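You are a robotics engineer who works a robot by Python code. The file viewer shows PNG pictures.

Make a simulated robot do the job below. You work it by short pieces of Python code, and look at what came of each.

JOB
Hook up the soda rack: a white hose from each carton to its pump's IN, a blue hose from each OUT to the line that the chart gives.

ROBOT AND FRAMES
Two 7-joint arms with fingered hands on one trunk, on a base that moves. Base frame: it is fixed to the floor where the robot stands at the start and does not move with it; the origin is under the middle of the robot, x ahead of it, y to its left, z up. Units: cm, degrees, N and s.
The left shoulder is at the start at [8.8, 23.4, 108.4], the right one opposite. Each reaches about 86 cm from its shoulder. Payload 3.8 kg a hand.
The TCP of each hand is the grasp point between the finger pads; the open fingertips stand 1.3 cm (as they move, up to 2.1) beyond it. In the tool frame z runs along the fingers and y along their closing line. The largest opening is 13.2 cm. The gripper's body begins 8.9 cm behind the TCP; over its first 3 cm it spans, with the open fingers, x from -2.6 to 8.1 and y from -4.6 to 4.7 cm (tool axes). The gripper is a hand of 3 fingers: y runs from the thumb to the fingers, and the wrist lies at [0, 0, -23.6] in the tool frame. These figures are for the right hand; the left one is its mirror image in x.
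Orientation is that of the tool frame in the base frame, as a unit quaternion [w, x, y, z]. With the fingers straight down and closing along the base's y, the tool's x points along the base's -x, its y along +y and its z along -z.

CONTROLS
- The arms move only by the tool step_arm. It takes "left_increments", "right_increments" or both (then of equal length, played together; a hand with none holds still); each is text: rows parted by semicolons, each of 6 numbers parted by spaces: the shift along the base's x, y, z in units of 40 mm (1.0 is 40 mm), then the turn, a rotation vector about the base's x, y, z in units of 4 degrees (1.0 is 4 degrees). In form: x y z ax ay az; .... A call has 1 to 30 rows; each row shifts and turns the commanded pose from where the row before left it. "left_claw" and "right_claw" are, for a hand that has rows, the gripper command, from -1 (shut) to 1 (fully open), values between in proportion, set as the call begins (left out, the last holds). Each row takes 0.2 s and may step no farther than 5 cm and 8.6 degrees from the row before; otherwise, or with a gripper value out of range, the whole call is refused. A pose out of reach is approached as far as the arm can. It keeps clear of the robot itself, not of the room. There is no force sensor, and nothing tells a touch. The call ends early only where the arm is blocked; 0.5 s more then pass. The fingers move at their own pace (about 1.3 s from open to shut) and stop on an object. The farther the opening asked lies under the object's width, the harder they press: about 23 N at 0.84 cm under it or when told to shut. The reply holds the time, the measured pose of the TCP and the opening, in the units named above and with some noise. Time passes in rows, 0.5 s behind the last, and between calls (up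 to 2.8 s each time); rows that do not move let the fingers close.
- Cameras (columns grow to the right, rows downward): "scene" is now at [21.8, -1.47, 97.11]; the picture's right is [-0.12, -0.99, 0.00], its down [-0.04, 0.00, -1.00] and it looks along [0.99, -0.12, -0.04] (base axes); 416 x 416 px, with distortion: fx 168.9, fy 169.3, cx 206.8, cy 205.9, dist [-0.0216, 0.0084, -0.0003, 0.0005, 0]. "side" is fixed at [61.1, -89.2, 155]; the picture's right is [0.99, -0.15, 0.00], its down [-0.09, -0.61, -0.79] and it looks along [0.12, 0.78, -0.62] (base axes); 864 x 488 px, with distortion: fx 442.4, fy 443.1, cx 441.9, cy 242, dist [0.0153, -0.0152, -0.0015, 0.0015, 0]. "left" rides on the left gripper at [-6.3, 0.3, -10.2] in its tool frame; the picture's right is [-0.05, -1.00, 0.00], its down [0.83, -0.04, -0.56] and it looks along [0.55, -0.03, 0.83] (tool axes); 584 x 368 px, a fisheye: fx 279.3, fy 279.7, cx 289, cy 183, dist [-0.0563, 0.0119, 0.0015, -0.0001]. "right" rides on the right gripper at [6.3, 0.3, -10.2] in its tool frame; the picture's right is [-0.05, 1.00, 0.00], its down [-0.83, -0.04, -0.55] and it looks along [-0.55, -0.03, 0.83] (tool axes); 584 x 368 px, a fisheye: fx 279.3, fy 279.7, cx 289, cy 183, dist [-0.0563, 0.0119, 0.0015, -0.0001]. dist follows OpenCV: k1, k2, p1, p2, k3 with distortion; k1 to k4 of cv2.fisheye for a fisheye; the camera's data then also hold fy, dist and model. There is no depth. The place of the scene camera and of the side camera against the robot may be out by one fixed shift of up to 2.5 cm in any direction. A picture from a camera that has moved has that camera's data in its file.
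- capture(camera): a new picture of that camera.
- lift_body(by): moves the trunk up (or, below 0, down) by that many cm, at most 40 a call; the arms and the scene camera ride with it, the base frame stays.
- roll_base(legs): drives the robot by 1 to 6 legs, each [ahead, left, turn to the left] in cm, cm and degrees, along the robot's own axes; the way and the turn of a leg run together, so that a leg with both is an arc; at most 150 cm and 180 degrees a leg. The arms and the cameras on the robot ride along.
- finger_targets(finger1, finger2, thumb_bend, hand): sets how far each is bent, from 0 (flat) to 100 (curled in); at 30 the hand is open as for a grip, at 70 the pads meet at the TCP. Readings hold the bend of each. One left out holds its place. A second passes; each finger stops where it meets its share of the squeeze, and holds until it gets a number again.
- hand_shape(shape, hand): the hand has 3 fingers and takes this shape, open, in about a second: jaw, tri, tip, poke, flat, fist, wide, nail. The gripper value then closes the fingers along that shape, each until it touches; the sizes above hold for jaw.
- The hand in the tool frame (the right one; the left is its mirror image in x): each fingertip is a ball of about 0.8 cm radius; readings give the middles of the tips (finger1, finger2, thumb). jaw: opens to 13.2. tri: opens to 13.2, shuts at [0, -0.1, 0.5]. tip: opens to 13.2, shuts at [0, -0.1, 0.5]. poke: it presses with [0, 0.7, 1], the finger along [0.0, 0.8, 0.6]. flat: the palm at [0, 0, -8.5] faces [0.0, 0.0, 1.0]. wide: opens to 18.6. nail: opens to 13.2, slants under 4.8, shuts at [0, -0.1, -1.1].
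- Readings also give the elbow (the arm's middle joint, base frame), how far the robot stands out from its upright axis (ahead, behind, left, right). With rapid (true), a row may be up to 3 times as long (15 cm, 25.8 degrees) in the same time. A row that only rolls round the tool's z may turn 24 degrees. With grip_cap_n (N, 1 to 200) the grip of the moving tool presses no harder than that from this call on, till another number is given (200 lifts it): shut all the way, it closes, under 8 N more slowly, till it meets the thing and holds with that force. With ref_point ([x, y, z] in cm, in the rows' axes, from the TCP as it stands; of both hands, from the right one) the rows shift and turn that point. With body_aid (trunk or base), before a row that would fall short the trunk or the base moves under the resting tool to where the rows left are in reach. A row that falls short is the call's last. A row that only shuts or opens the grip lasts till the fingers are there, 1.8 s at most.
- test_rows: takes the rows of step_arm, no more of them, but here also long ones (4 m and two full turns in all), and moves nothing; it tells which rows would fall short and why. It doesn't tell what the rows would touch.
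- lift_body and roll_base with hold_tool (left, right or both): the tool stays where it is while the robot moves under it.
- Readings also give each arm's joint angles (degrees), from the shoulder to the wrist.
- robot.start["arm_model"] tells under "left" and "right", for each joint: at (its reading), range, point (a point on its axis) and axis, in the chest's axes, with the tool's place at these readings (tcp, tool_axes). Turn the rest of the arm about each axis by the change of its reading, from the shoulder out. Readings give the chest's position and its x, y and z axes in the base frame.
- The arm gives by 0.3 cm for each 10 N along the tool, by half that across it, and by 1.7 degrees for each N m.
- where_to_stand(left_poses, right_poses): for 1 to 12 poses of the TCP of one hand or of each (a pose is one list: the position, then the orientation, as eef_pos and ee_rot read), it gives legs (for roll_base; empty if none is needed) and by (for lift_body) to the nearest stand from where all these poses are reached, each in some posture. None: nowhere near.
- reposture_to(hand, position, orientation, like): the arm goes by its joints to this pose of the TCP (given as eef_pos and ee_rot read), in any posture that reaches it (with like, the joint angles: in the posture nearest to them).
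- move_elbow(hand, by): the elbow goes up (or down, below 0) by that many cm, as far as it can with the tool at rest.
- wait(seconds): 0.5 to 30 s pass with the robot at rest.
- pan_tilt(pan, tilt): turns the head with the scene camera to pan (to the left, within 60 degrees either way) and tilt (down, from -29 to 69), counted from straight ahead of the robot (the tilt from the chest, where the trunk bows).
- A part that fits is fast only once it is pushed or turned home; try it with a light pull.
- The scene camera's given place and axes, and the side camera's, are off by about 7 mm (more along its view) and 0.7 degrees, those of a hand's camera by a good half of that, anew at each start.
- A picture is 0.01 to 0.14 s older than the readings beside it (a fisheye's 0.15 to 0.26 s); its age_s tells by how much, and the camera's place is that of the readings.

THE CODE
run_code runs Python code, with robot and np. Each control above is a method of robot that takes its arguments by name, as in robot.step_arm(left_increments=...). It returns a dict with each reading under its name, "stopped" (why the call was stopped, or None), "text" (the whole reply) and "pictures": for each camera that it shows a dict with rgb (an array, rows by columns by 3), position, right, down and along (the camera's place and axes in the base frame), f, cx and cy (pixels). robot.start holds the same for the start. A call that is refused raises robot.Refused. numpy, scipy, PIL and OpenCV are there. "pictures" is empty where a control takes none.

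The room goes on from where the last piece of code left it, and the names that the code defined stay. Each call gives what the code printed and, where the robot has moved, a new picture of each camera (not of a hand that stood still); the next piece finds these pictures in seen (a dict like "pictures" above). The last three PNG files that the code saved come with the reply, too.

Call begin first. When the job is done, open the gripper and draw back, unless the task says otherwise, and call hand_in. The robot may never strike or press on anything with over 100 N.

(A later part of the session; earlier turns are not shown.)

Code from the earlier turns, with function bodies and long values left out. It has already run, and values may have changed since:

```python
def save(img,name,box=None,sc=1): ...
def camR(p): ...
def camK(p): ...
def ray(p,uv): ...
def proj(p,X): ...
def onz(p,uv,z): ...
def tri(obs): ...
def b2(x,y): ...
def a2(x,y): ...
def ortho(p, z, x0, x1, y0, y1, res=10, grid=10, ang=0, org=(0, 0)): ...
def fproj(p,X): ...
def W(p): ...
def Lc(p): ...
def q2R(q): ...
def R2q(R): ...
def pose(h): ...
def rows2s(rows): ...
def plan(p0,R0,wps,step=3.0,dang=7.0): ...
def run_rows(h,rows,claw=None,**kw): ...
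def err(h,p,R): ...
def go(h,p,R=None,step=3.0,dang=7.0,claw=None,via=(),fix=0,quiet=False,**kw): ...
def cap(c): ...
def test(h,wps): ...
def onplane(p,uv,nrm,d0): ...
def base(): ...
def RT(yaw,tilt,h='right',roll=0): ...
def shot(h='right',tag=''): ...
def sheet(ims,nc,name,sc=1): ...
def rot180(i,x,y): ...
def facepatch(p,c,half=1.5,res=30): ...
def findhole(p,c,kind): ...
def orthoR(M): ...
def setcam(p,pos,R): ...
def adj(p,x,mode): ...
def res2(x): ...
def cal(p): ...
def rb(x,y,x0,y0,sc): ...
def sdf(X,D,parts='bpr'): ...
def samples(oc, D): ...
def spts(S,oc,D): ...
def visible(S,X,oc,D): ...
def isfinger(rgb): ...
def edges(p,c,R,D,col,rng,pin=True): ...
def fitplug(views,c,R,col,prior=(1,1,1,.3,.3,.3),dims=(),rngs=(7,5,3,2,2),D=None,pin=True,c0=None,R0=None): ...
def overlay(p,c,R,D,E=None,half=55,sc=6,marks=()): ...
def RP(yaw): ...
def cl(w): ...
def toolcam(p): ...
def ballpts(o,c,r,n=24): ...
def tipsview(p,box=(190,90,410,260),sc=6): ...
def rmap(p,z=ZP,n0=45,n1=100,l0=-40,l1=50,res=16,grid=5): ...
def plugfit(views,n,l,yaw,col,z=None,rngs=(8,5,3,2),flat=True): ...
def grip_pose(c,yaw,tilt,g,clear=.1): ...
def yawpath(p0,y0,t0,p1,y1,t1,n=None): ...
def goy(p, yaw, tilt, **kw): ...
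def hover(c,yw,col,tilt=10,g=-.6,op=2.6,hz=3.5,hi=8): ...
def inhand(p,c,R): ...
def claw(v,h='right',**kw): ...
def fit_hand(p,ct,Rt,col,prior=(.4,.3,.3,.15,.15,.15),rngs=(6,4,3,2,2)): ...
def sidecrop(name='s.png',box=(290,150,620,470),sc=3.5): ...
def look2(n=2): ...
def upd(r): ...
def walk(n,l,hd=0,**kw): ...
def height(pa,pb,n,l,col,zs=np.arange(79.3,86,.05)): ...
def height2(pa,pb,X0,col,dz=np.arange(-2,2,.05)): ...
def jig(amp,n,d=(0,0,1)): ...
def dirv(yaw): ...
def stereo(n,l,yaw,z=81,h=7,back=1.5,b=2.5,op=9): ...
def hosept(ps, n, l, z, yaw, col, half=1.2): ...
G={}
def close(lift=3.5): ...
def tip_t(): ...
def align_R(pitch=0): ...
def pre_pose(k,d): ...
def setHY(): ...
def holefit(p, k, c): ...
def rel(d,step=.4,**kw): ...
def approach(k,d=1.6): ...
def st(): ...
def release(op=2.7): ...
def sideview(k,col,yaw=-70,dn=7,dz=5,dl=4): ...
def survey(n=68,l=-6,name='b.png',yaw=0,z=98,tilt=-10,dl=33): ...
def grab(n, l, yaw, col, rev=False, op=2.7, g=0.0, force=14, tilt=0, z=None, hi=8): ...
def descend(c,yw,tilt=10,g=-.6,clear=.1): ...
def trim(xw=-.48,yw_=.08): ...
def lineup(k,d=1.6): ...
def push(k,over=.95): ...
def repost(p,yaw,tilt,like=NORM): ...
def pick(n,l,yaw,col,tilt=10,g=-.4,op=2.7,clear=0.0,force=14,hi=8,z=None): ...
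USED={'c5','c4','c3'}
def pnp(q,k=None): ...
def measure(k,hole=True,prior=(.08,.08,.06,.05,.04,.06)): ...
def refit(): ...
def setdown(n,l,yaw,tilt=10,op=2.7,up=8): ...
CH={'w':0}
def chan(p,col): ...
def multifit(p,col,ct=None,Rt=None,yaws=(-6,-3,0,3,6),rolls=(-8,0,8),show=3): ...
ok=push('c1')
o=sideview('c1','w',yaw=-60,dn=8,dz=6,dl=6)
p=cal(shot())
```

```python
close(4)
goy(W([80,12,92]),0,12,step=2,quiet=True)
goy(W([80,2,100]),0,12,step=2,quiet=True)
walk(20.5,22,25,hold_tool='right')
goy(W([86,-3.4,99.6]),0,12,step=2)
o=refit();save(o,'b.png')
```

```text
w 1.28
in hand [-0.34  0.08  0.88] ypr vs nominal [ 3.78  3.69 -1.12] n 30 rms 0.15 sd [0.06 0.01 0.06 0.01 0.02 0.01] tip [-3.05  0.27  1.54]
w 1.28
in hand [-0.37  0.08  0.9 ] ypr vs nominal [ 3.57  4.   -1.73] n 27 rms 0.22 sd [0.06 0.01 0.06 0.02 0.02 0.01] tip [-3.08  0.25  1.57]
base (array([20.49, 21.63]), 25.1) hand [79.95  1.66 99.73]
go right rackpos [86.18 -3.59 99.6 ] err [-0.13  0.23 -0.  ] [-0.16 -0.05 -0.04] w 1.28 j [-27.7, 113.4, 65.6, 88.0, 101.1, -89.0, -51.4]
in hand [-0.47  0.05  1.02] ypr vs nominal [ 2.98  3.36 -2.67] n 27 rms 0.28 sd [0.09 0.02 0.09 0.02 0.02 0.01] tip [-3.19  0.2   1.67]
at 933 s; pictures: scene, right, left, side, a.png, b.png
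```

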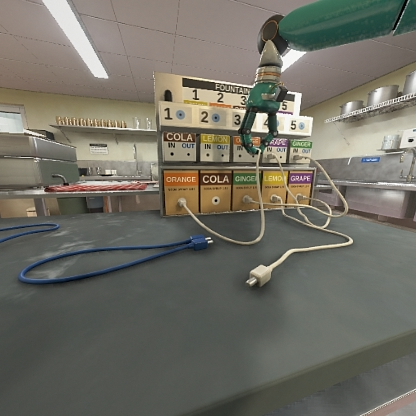

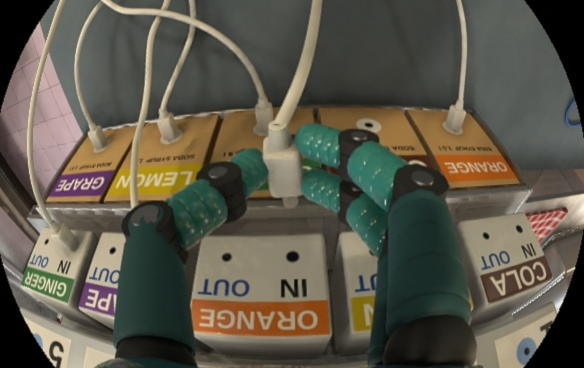

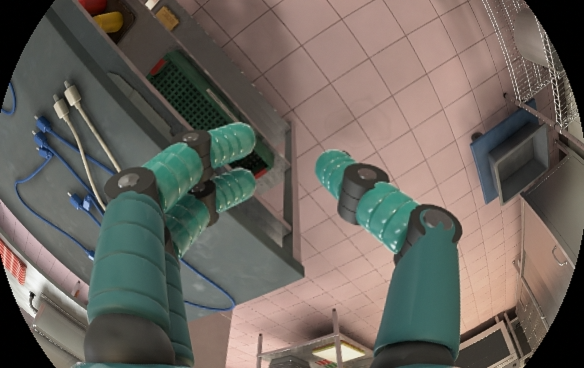

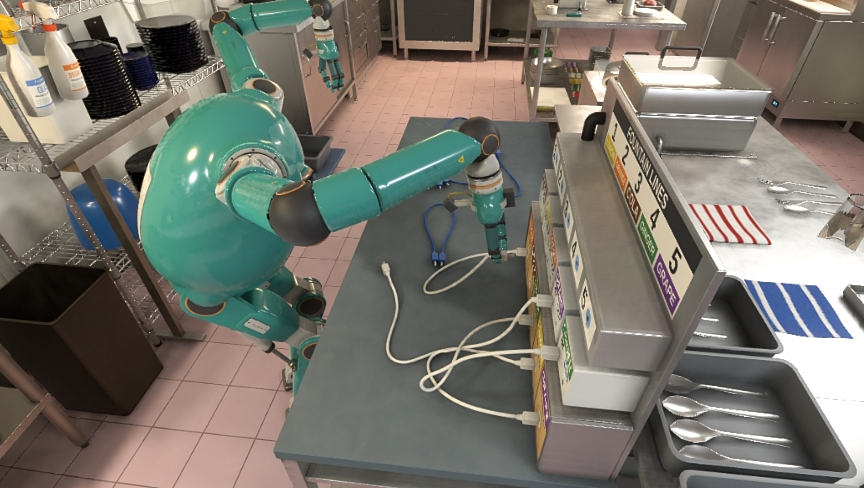

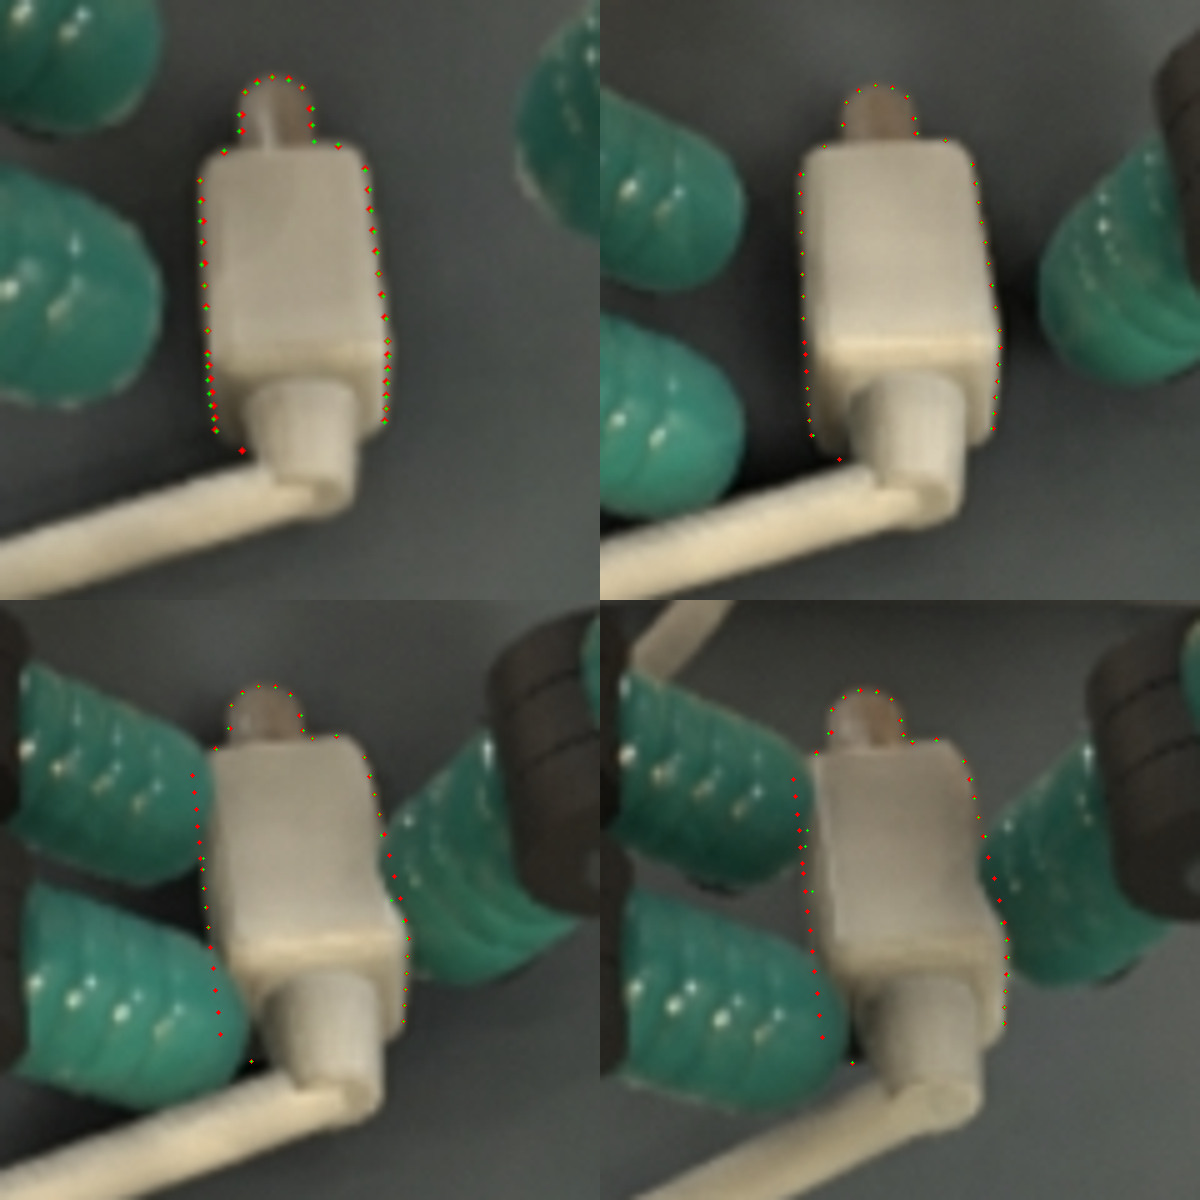

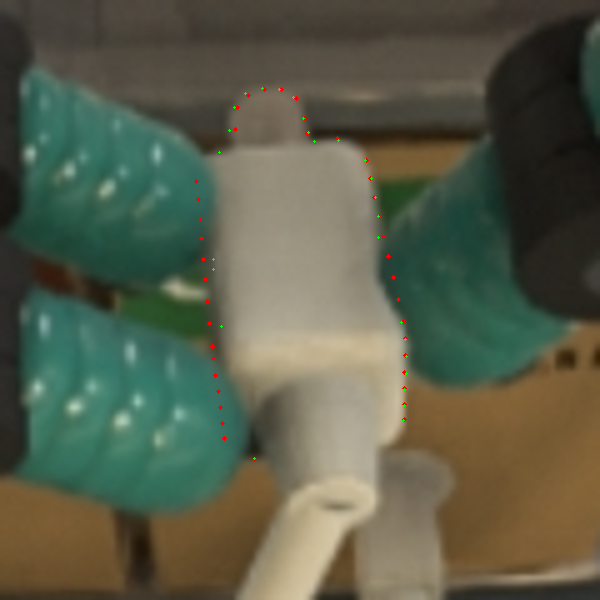

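```python
def refit(z=None):
    p=shot();ct=G['ct'].copy()
    if z is not None:
        tq=toolcam(p);v=ct-tq['position'];ct=ct+v*(z-ct[2])/v[2]
    G['ct'],G['Rt'],o=fit_hand(p,ct,G['Rt'],G['col'],prior=(.2,.15,.04,.1,.06,.12),rngs=(6,4,3,2,2));return o
o=refit(.89)
e=lineup('i3');print(e);save(G['im'],'b.png')
```

```text
in hand [-0.37  0.08  0.89] ypr vs nominal [ 3.1   3.25 -1.85] n 24 rms 0.22 sd [0.06 0.01 0.04 0.02 0.02 0.01] tip [-3.09  0.23  1.53]
in hand [-0.4   0.06  0.9 ] ypr vs nominal [ 2.63  3.82 -2.16] n 28 rms 0.31 sd [0.05 0.01 0.04 0.02 0.02 0.01] tip [-3.12  0.19  1.57]
go right rackpos [90.9  -3.36 99.16] err [ 0.01 -0.1   0.06] [ 0.04 -0.37 -0.17] w 1.28 j [-30.9, 120.7, 62.4, 76.4, 103.5, -83.4, -54.7]
in hand [-0.4   0.06  0.9 ] ypr vs nominal [ 2.89  3.89 -2.  ] n 27 rms 0.35 sd [0.03 0.01 0.02 0.02 0.01 0.01] tip [-3.12  0.2   1.57]
pnp ['i1', 'o1', 'c2', 'i2', 'o4', 'o5', 'i3'] shift [-0.07  0.11 -0.  ] res 0.08
tip - hole [-1.73  0.04 -0.09] axis yaw 0.3 pitch -0.2 w 1.28
in hand [-0.39  0.06  0.9 ] ypr vs nominal [ 2.79  3.86 -1.22] n 27 rms 0.27 sd [0.03 0.01 0.02 0.01 0.01 0.01] tip [-3.11  0.2   1.57]
pnp ['i1', 'o1', 'c2', 'i2', 'o4', 'o5', 'i3'] shift [ 0.    0.03 -0.11] res 0.07
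tip - hole [-1.41  0.05 -0.01] axis yaw 0.2 pitch -0.2 w 1.28
[-1.41  0.05 -0.01]
at 937 s; pictures: scene, right, side, b.png
```

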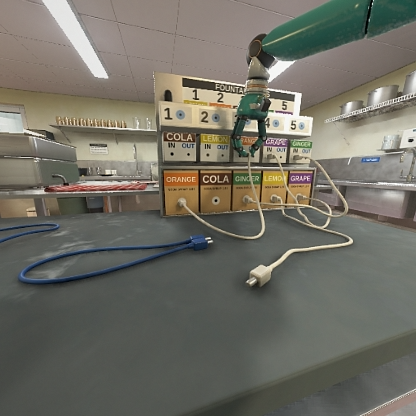

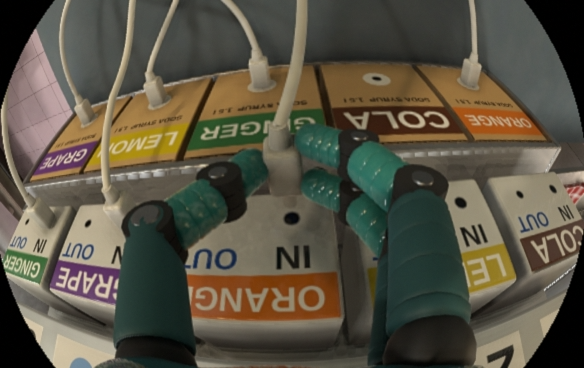

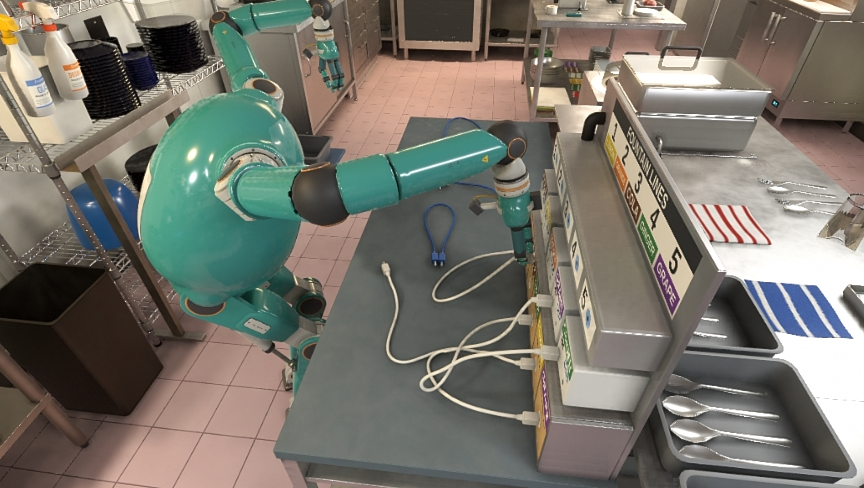

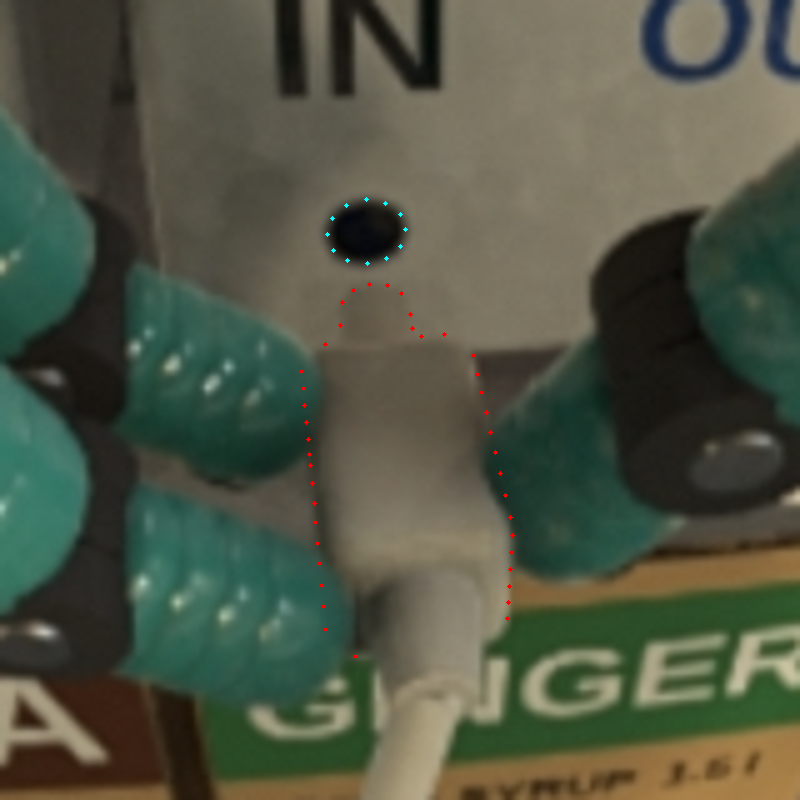

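```python
ok=push('i3');print(ok)
if ok:
    USED.add('i3');release()
    o=sideview('i3','w',yaw=-60,dn=8,dz=6,dl=6);save(o,'a.png')
```

```text
in hand [-0.36  0.09  0.9 ] ypr vs nominal [ 3.81  4.01 -1.88] n 24 rms 0.25 sd [0.03 0.01 0.02 0.01 0.02 0.01] tip [-3.07  0.27  1.58]
pnp ['i1', 'o1', 'c2', 'i2', 'o4', 'o5'] shift [ 0.1   0.   -0.15] res 0.07
tip - hole [ 0.76  0.01 -0.06] axis yaw 1.3 pitch -0.4 w 1.27
tcp [94.05 -3.61 99.35] tilt 12.69 cam [ 85.62  -2.86 107.9 ] w 1.27
in hand [-0.32  0.05  0.89] ypr vs nominal [ 2.43  4.05 -1.76] n 20 rms 0.33 sd [0.03 0.01 0.02 0.02 0.02 0.01] tip [-3.03  0.17  1.57]
pnp ['o1', 'c2', 'i2', 'o4'] shift [ 0.06  0.02 -0.02] res 0.08
tip - hole [ 1.43 -0.05 -0.04] axis yaw 0.3 pitch -1.3 w 1.28
tcp [93.84 -3.42 99.2 ] tilt 14.06 cam [ 85.37  -2.83 107.67] w 1.21
in hand [-0.47  0.12  0.93] ypr vs nominal [ 3.67  4.25 -2.06] n 21 rms 0.29 sd [0.03 0.01 0.02 0.01 0.02 0.01] tip [-3.18  0.3   1.62]
pnp ['o1', 'c2', 'i2', 'o4'] shift [-0.08  0.08 -0.1 ] res 0.06
tip - hole [ 1.4   0.09 -0.08] axis yaw 1.2 pitch -0.2 w 1.21
tcp [94.01 -3.53 99.24] tilt 13.05 cam [ 85.62  -2.89 107.88] w 1.21
depth in / home / pulled 0.76 1.43 1.4
True
seat i3 gap 0.05 [-1.43 -0.03  0.02] [ 1.16  0.69 -5.77] n 22 rms 0.29
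at 954 s; pictures: scene, right, side, c.png, a.png
```

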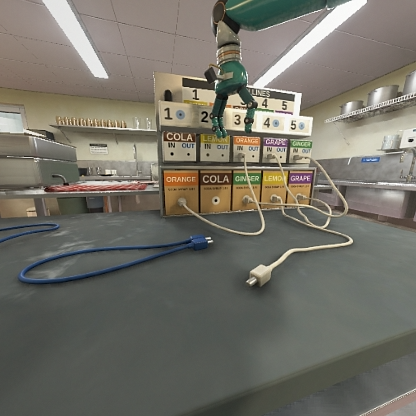

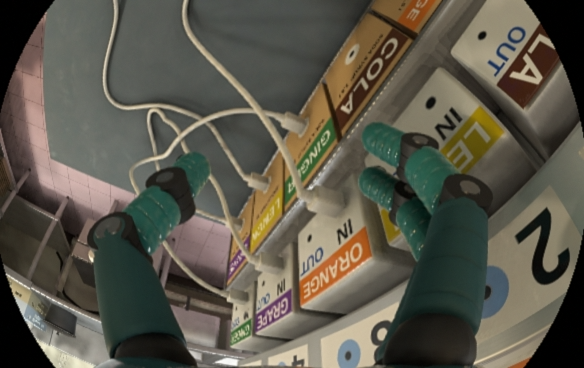

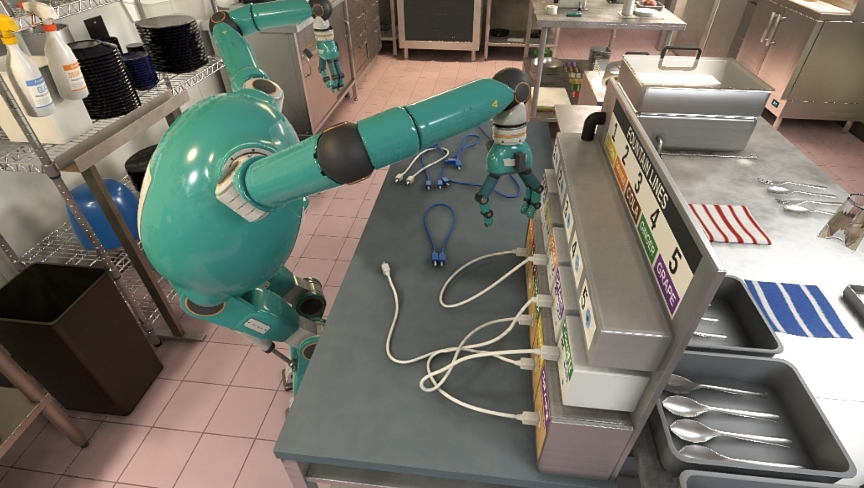

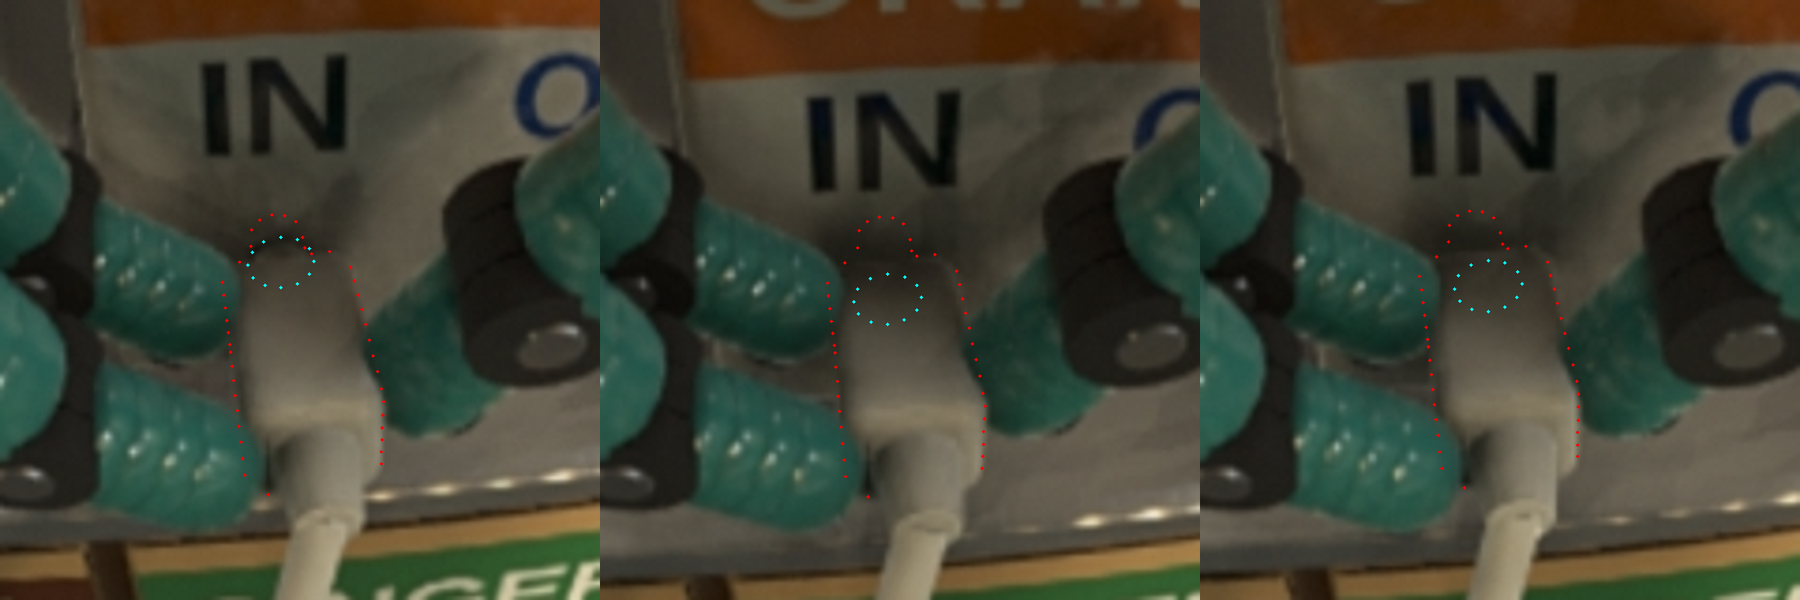

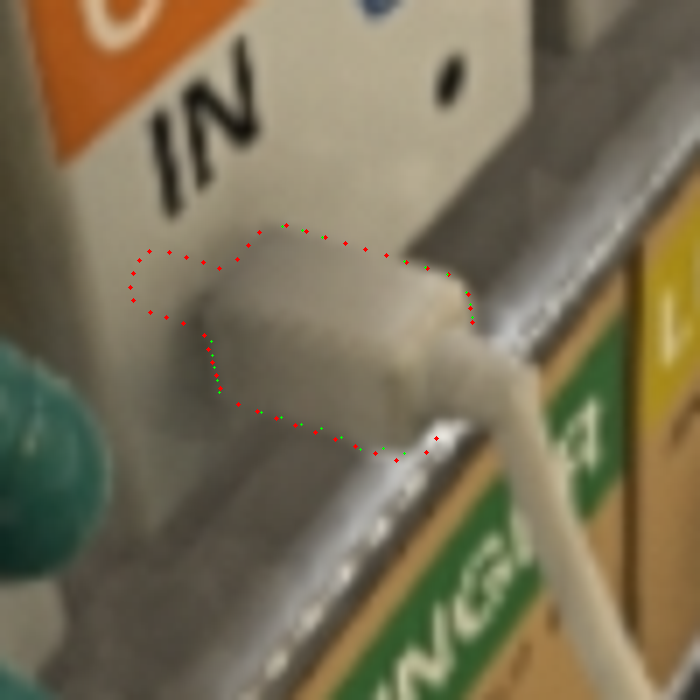

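```python
goy(W([72,8,104]),0,0,quiet=True)
r=walk(14,74,25)
print(r['stopped'],r['right_joint angles'])
goy(W([63,68,102]),0,-10,claw=1);p=cal(shot())
save(rmap(p,n0=48,n1=96,l0=40,l1=106,res=22),'b.png')
```

```text
base (array([14.01, 74.68]), 25.2) hand [ 65.33  60.98 104.02]
None [-16.4, 120.1, 67.9, 105.0, 119.3, -101.2, -24.6]
go right rackpos [ 63.08  68.19 102.05] err [-0.13 -0.16 -0.05] [ 0.03  0.16 -0.05] w 13.07 j [-21.3, 132.4, 65.6, 100.1, 130.1, -94.9, -22.0]
at 963 s; pictures: scene, right, left, side, b.png
```

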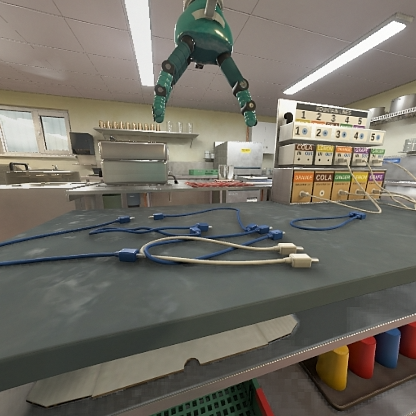

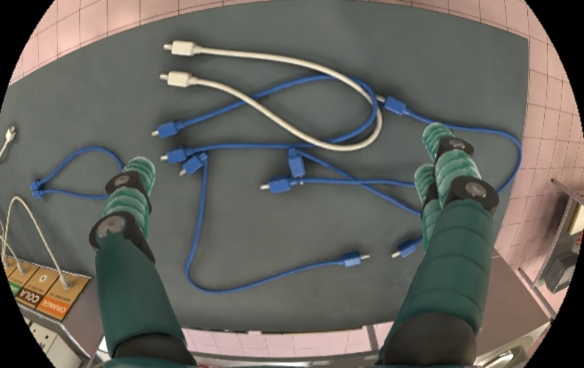

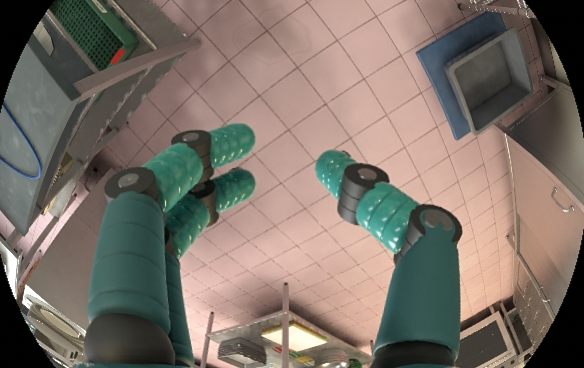

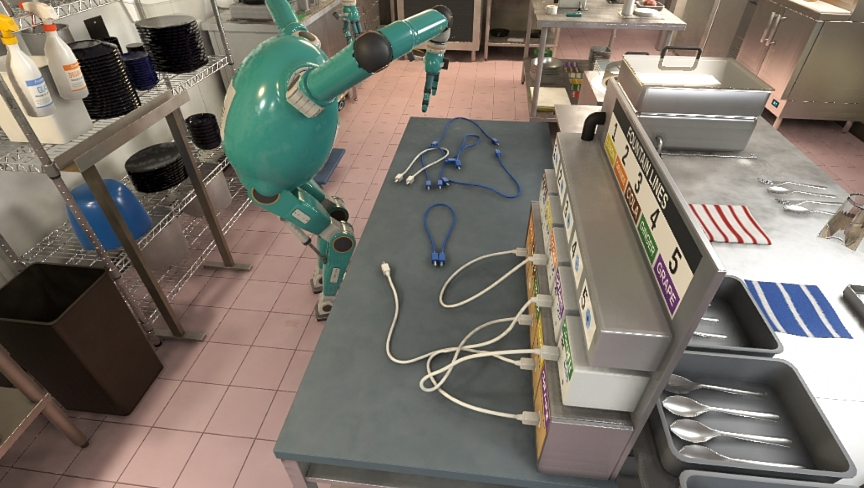

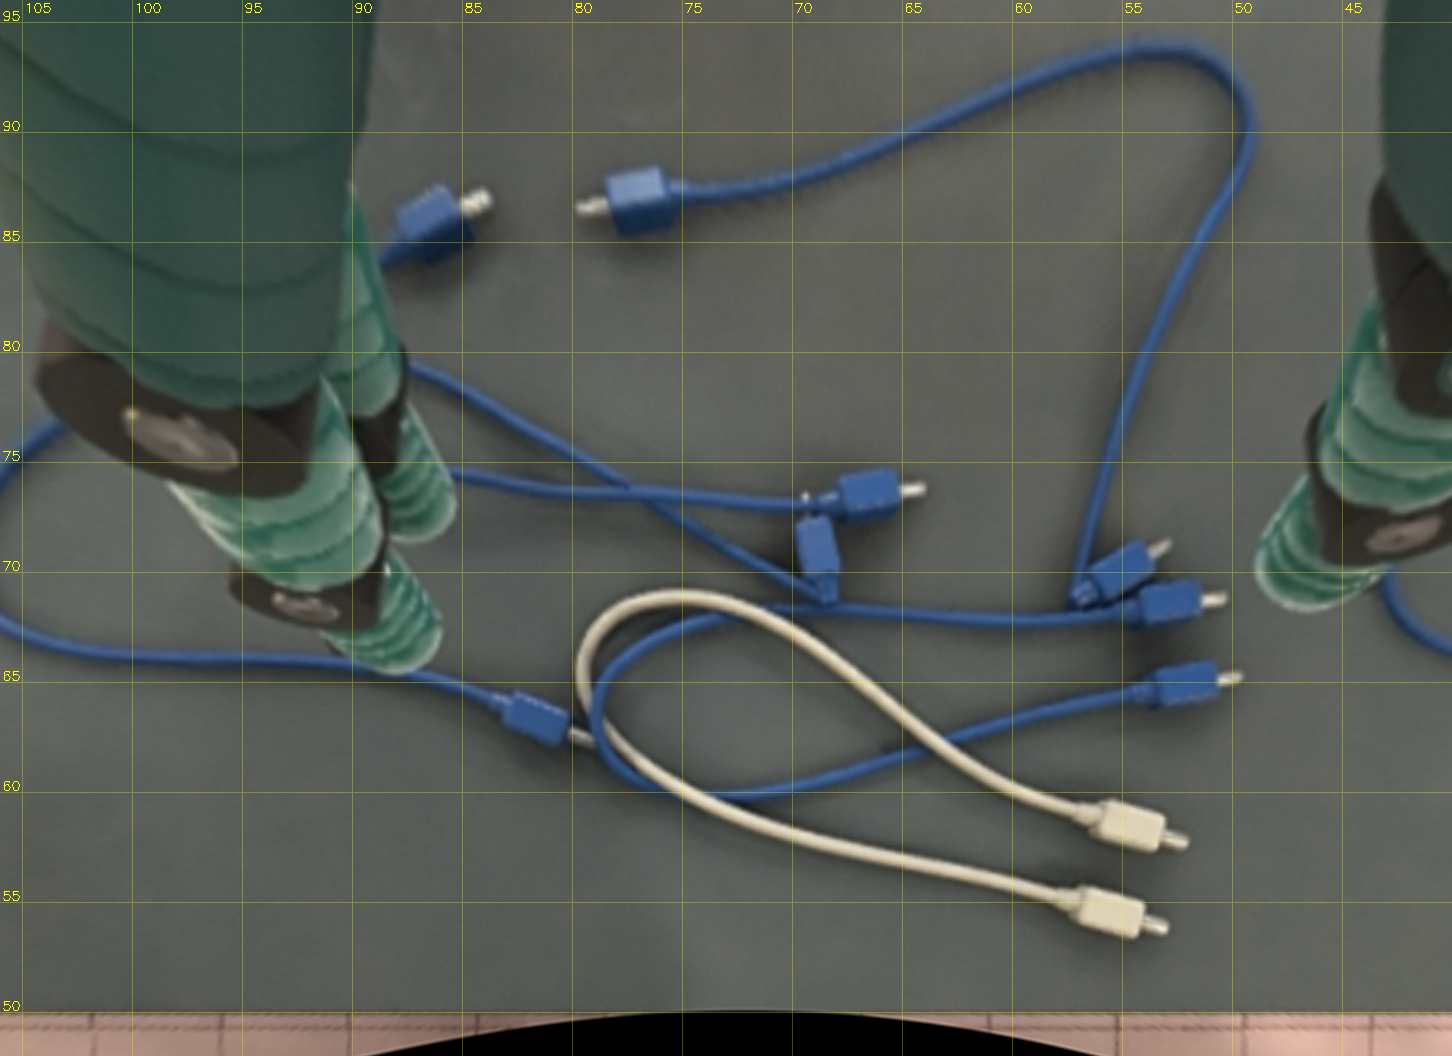

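```python
goy(W([62,78,88]),-30,0,claw=cl(10));p=cal(shot())
save(rmap(p,z=79.6,n0=56,n1=73,l0=66,l1=86,res=55),'b.png')
goy(W([60,62,92]),-80,10,claw=cl(2.3),quiet=True)
pick(58.5,54.6,-103,'w',tilt=12,op=2.3)
sheet(G['ov'],2,'a.png')
```

```text
go right rackpos [61.73 77.97 87.88] err [ 0.27 -0.04  0.12] [-0.49 -0.29 -0.03] w 9.76 j [-38.4, 146.7, 68.5, 109.6, 112.4, -69.6, 26.1]
go right rackpos [58.92 56.84 84.1 ] err [-0.13 -0.24  0.21] [-0.18 -0.57  0.26] w 2.26 j [-29.0, 117.9, 49.4, 129.2, 100.8, -80.9, 91.1]
plug [58.61 54.78 79.93] [-106.71    1.54    0.6 ] n 40 rms 0.18
down: err [-0.05  0.04  0.02]
expected [-0.51  0.04  0.8 ]
in hand [-0.48  0.09  0.94] ypr vs nominal [-0.45  3.14  0.4 ] n 41 rms 0.17 sd [0.04 0.01 0.04 0.01 0.02 0.01] tip [-3.21  0.07  1.58]
at 974 s; pictures: scene, right, side, b.png, a.png
```

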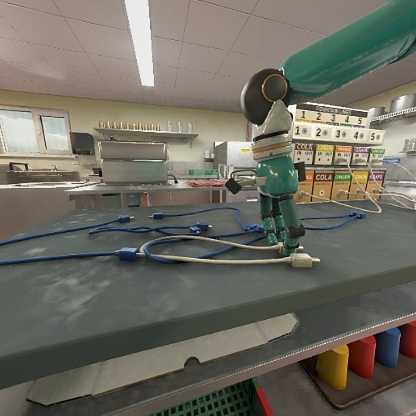

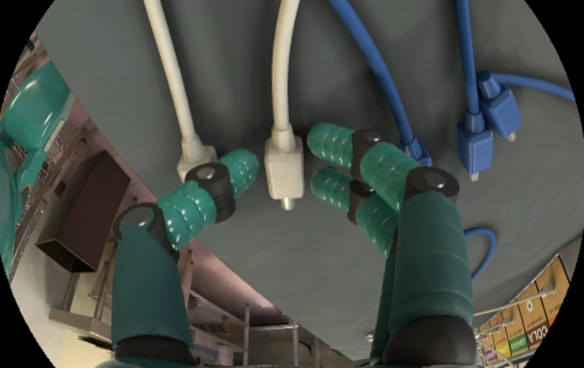

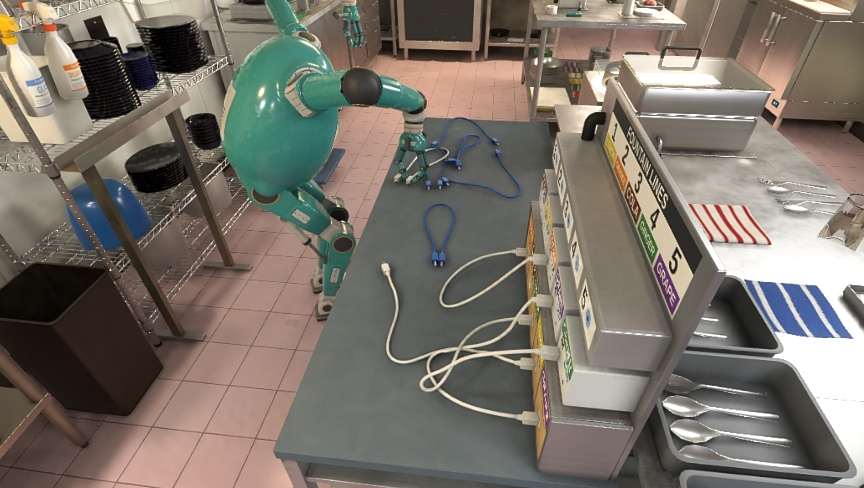

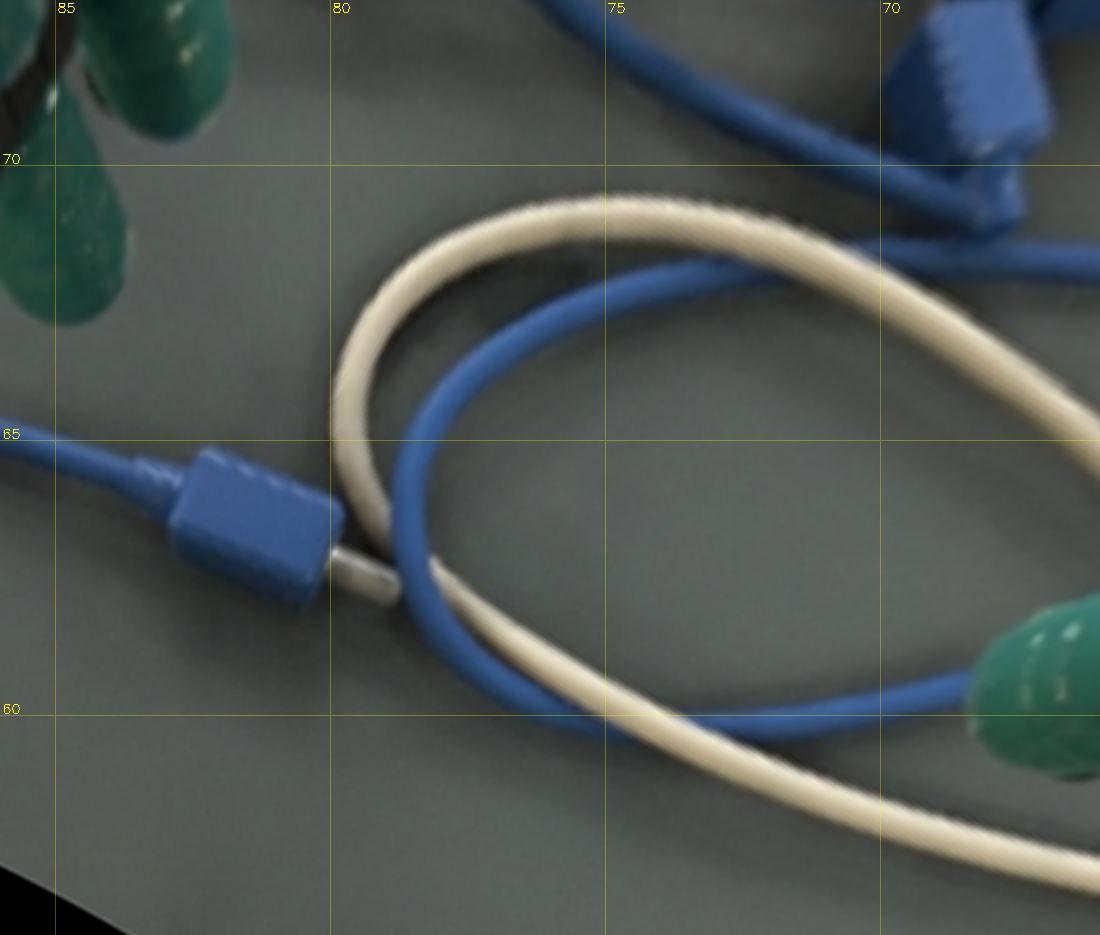

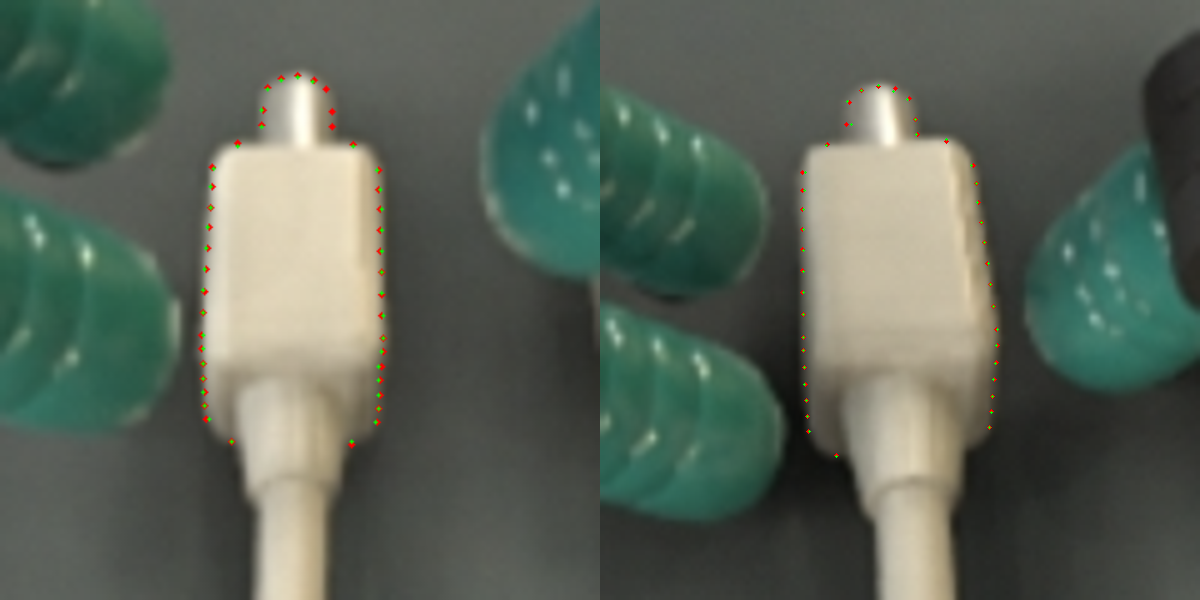

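```python
close(2)
P=Lc(pose('right')[0])
goy(W(P+[1,0,0]),-80,12,step=1,dang=5)
p=shot();save(p['rgb'][::-1,::-1].copy(),'b.png',None,2)
```

```text
w 1.17
in hand [-0.62  0.07  1.  ] ypr vs nominal [-5.74  3.09  1.05] n 28 rms 0.21 sd [0.05 0.01 0.06 0.02 0.02 0.01] tip [-3.34 -0.2   1.63]
w 1.1
in hand [-0.64  0.04  1.02] ypr vs nominal [-7.21  2.3   1.06] n 31 rms 0.27 sd [0.05 0.01 0.05 0.02 0.02 0.01] tip [-3.36 -0.31  1.61]
go right rackpos [59.68 55.34 82.68] err [ 0.07 -0.06 -0.17] [-0.07 -0.4  -0.01] w 1.1 j [-27.9, 115.3, 45.4, 132.2, 92.7, -78.9, 70.0]
at 979 s; pictures: scene, right, side, a.png, b.png
```

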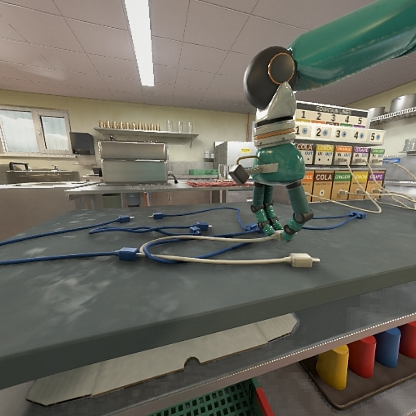

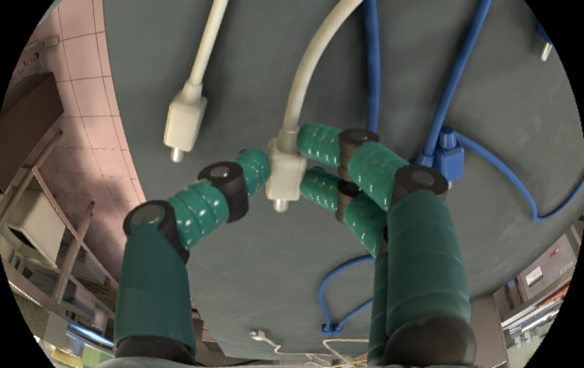

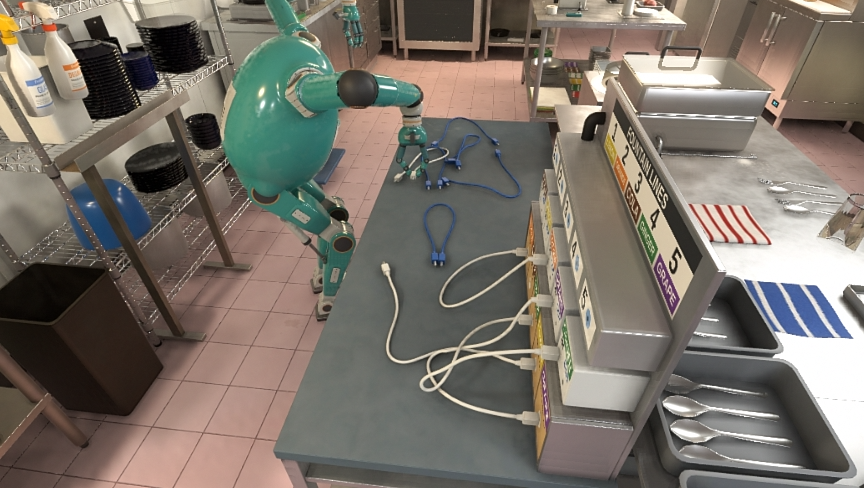

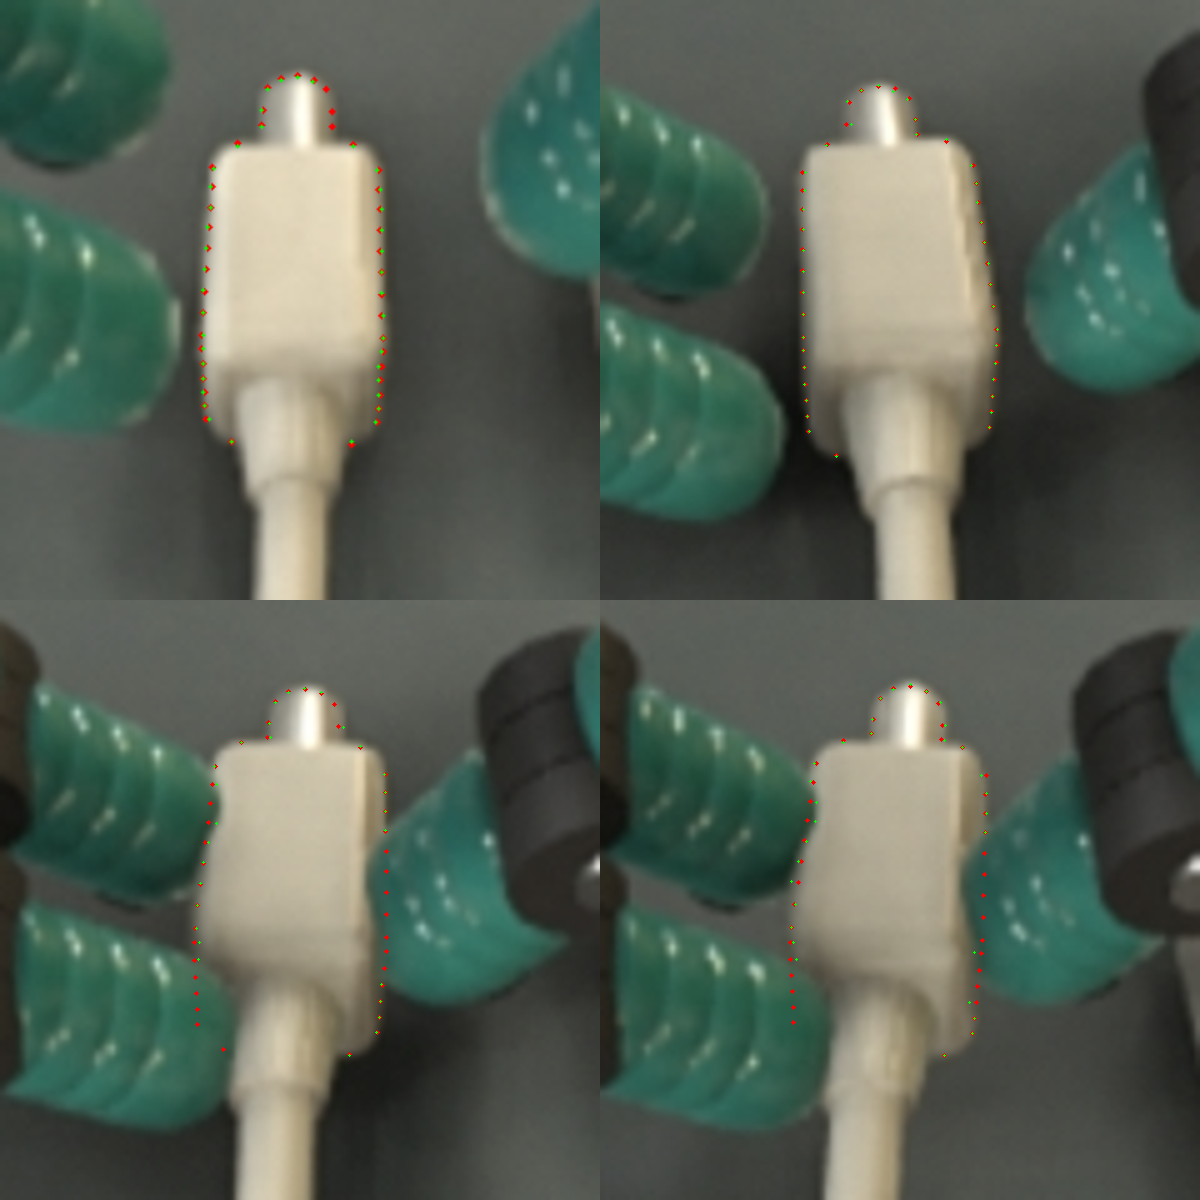

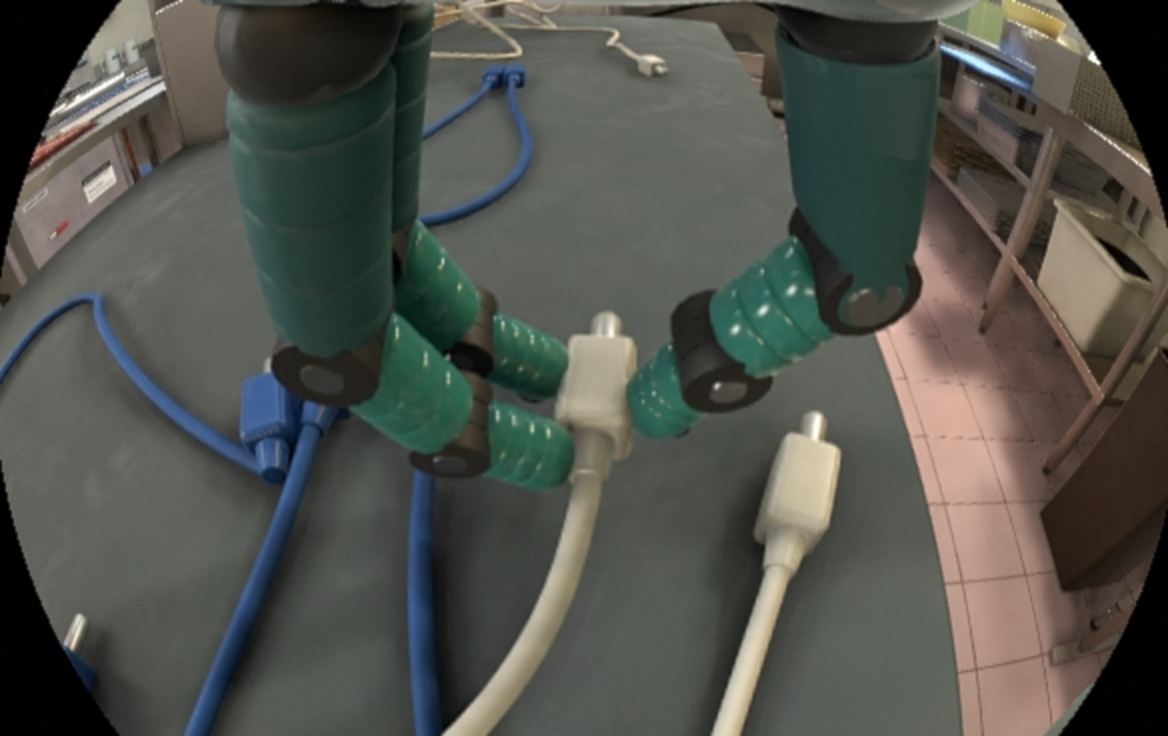

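```python
goy(W([60.6,55.4,82.4]),-102,12,step=1,dang=5,quiet=True)
setdown(60.6,55.4,-102,tilt=12,op=2.3,up=6)
pick(54.6,55.5,-103,'w',tilt=12,op=2.5,g=-.3,hi=6)
sheet(G['ov'],2,'a.png')
```

```text
go right rackpos [54.6  57.59 84.08] err [ 0.26 -0.29  0.23] [-0.29 -0.26 -0.28] w 2.53 j [-22.4, 117.9, 44.3, 137.9, 100.8, -79.6, 98.5]
plug [54.51 55.82 79.97] [-107.57    1.31    0.33] n 42 rms 0.20
down: err [-0.04 -0.03 -0.08]
expected [-0.29  0.08  0.88]
in hand [-0.39  0.12  1.02] ypr vs nominal [-0.49  2.21  1.2 ] n 42 rms 0.28 sd [0.05 0.01 0.05 0.01 0.02 0.01] tip [-3.13  0.1   1.61]
at 992 s; pictures: scene, right, side, a.png
```

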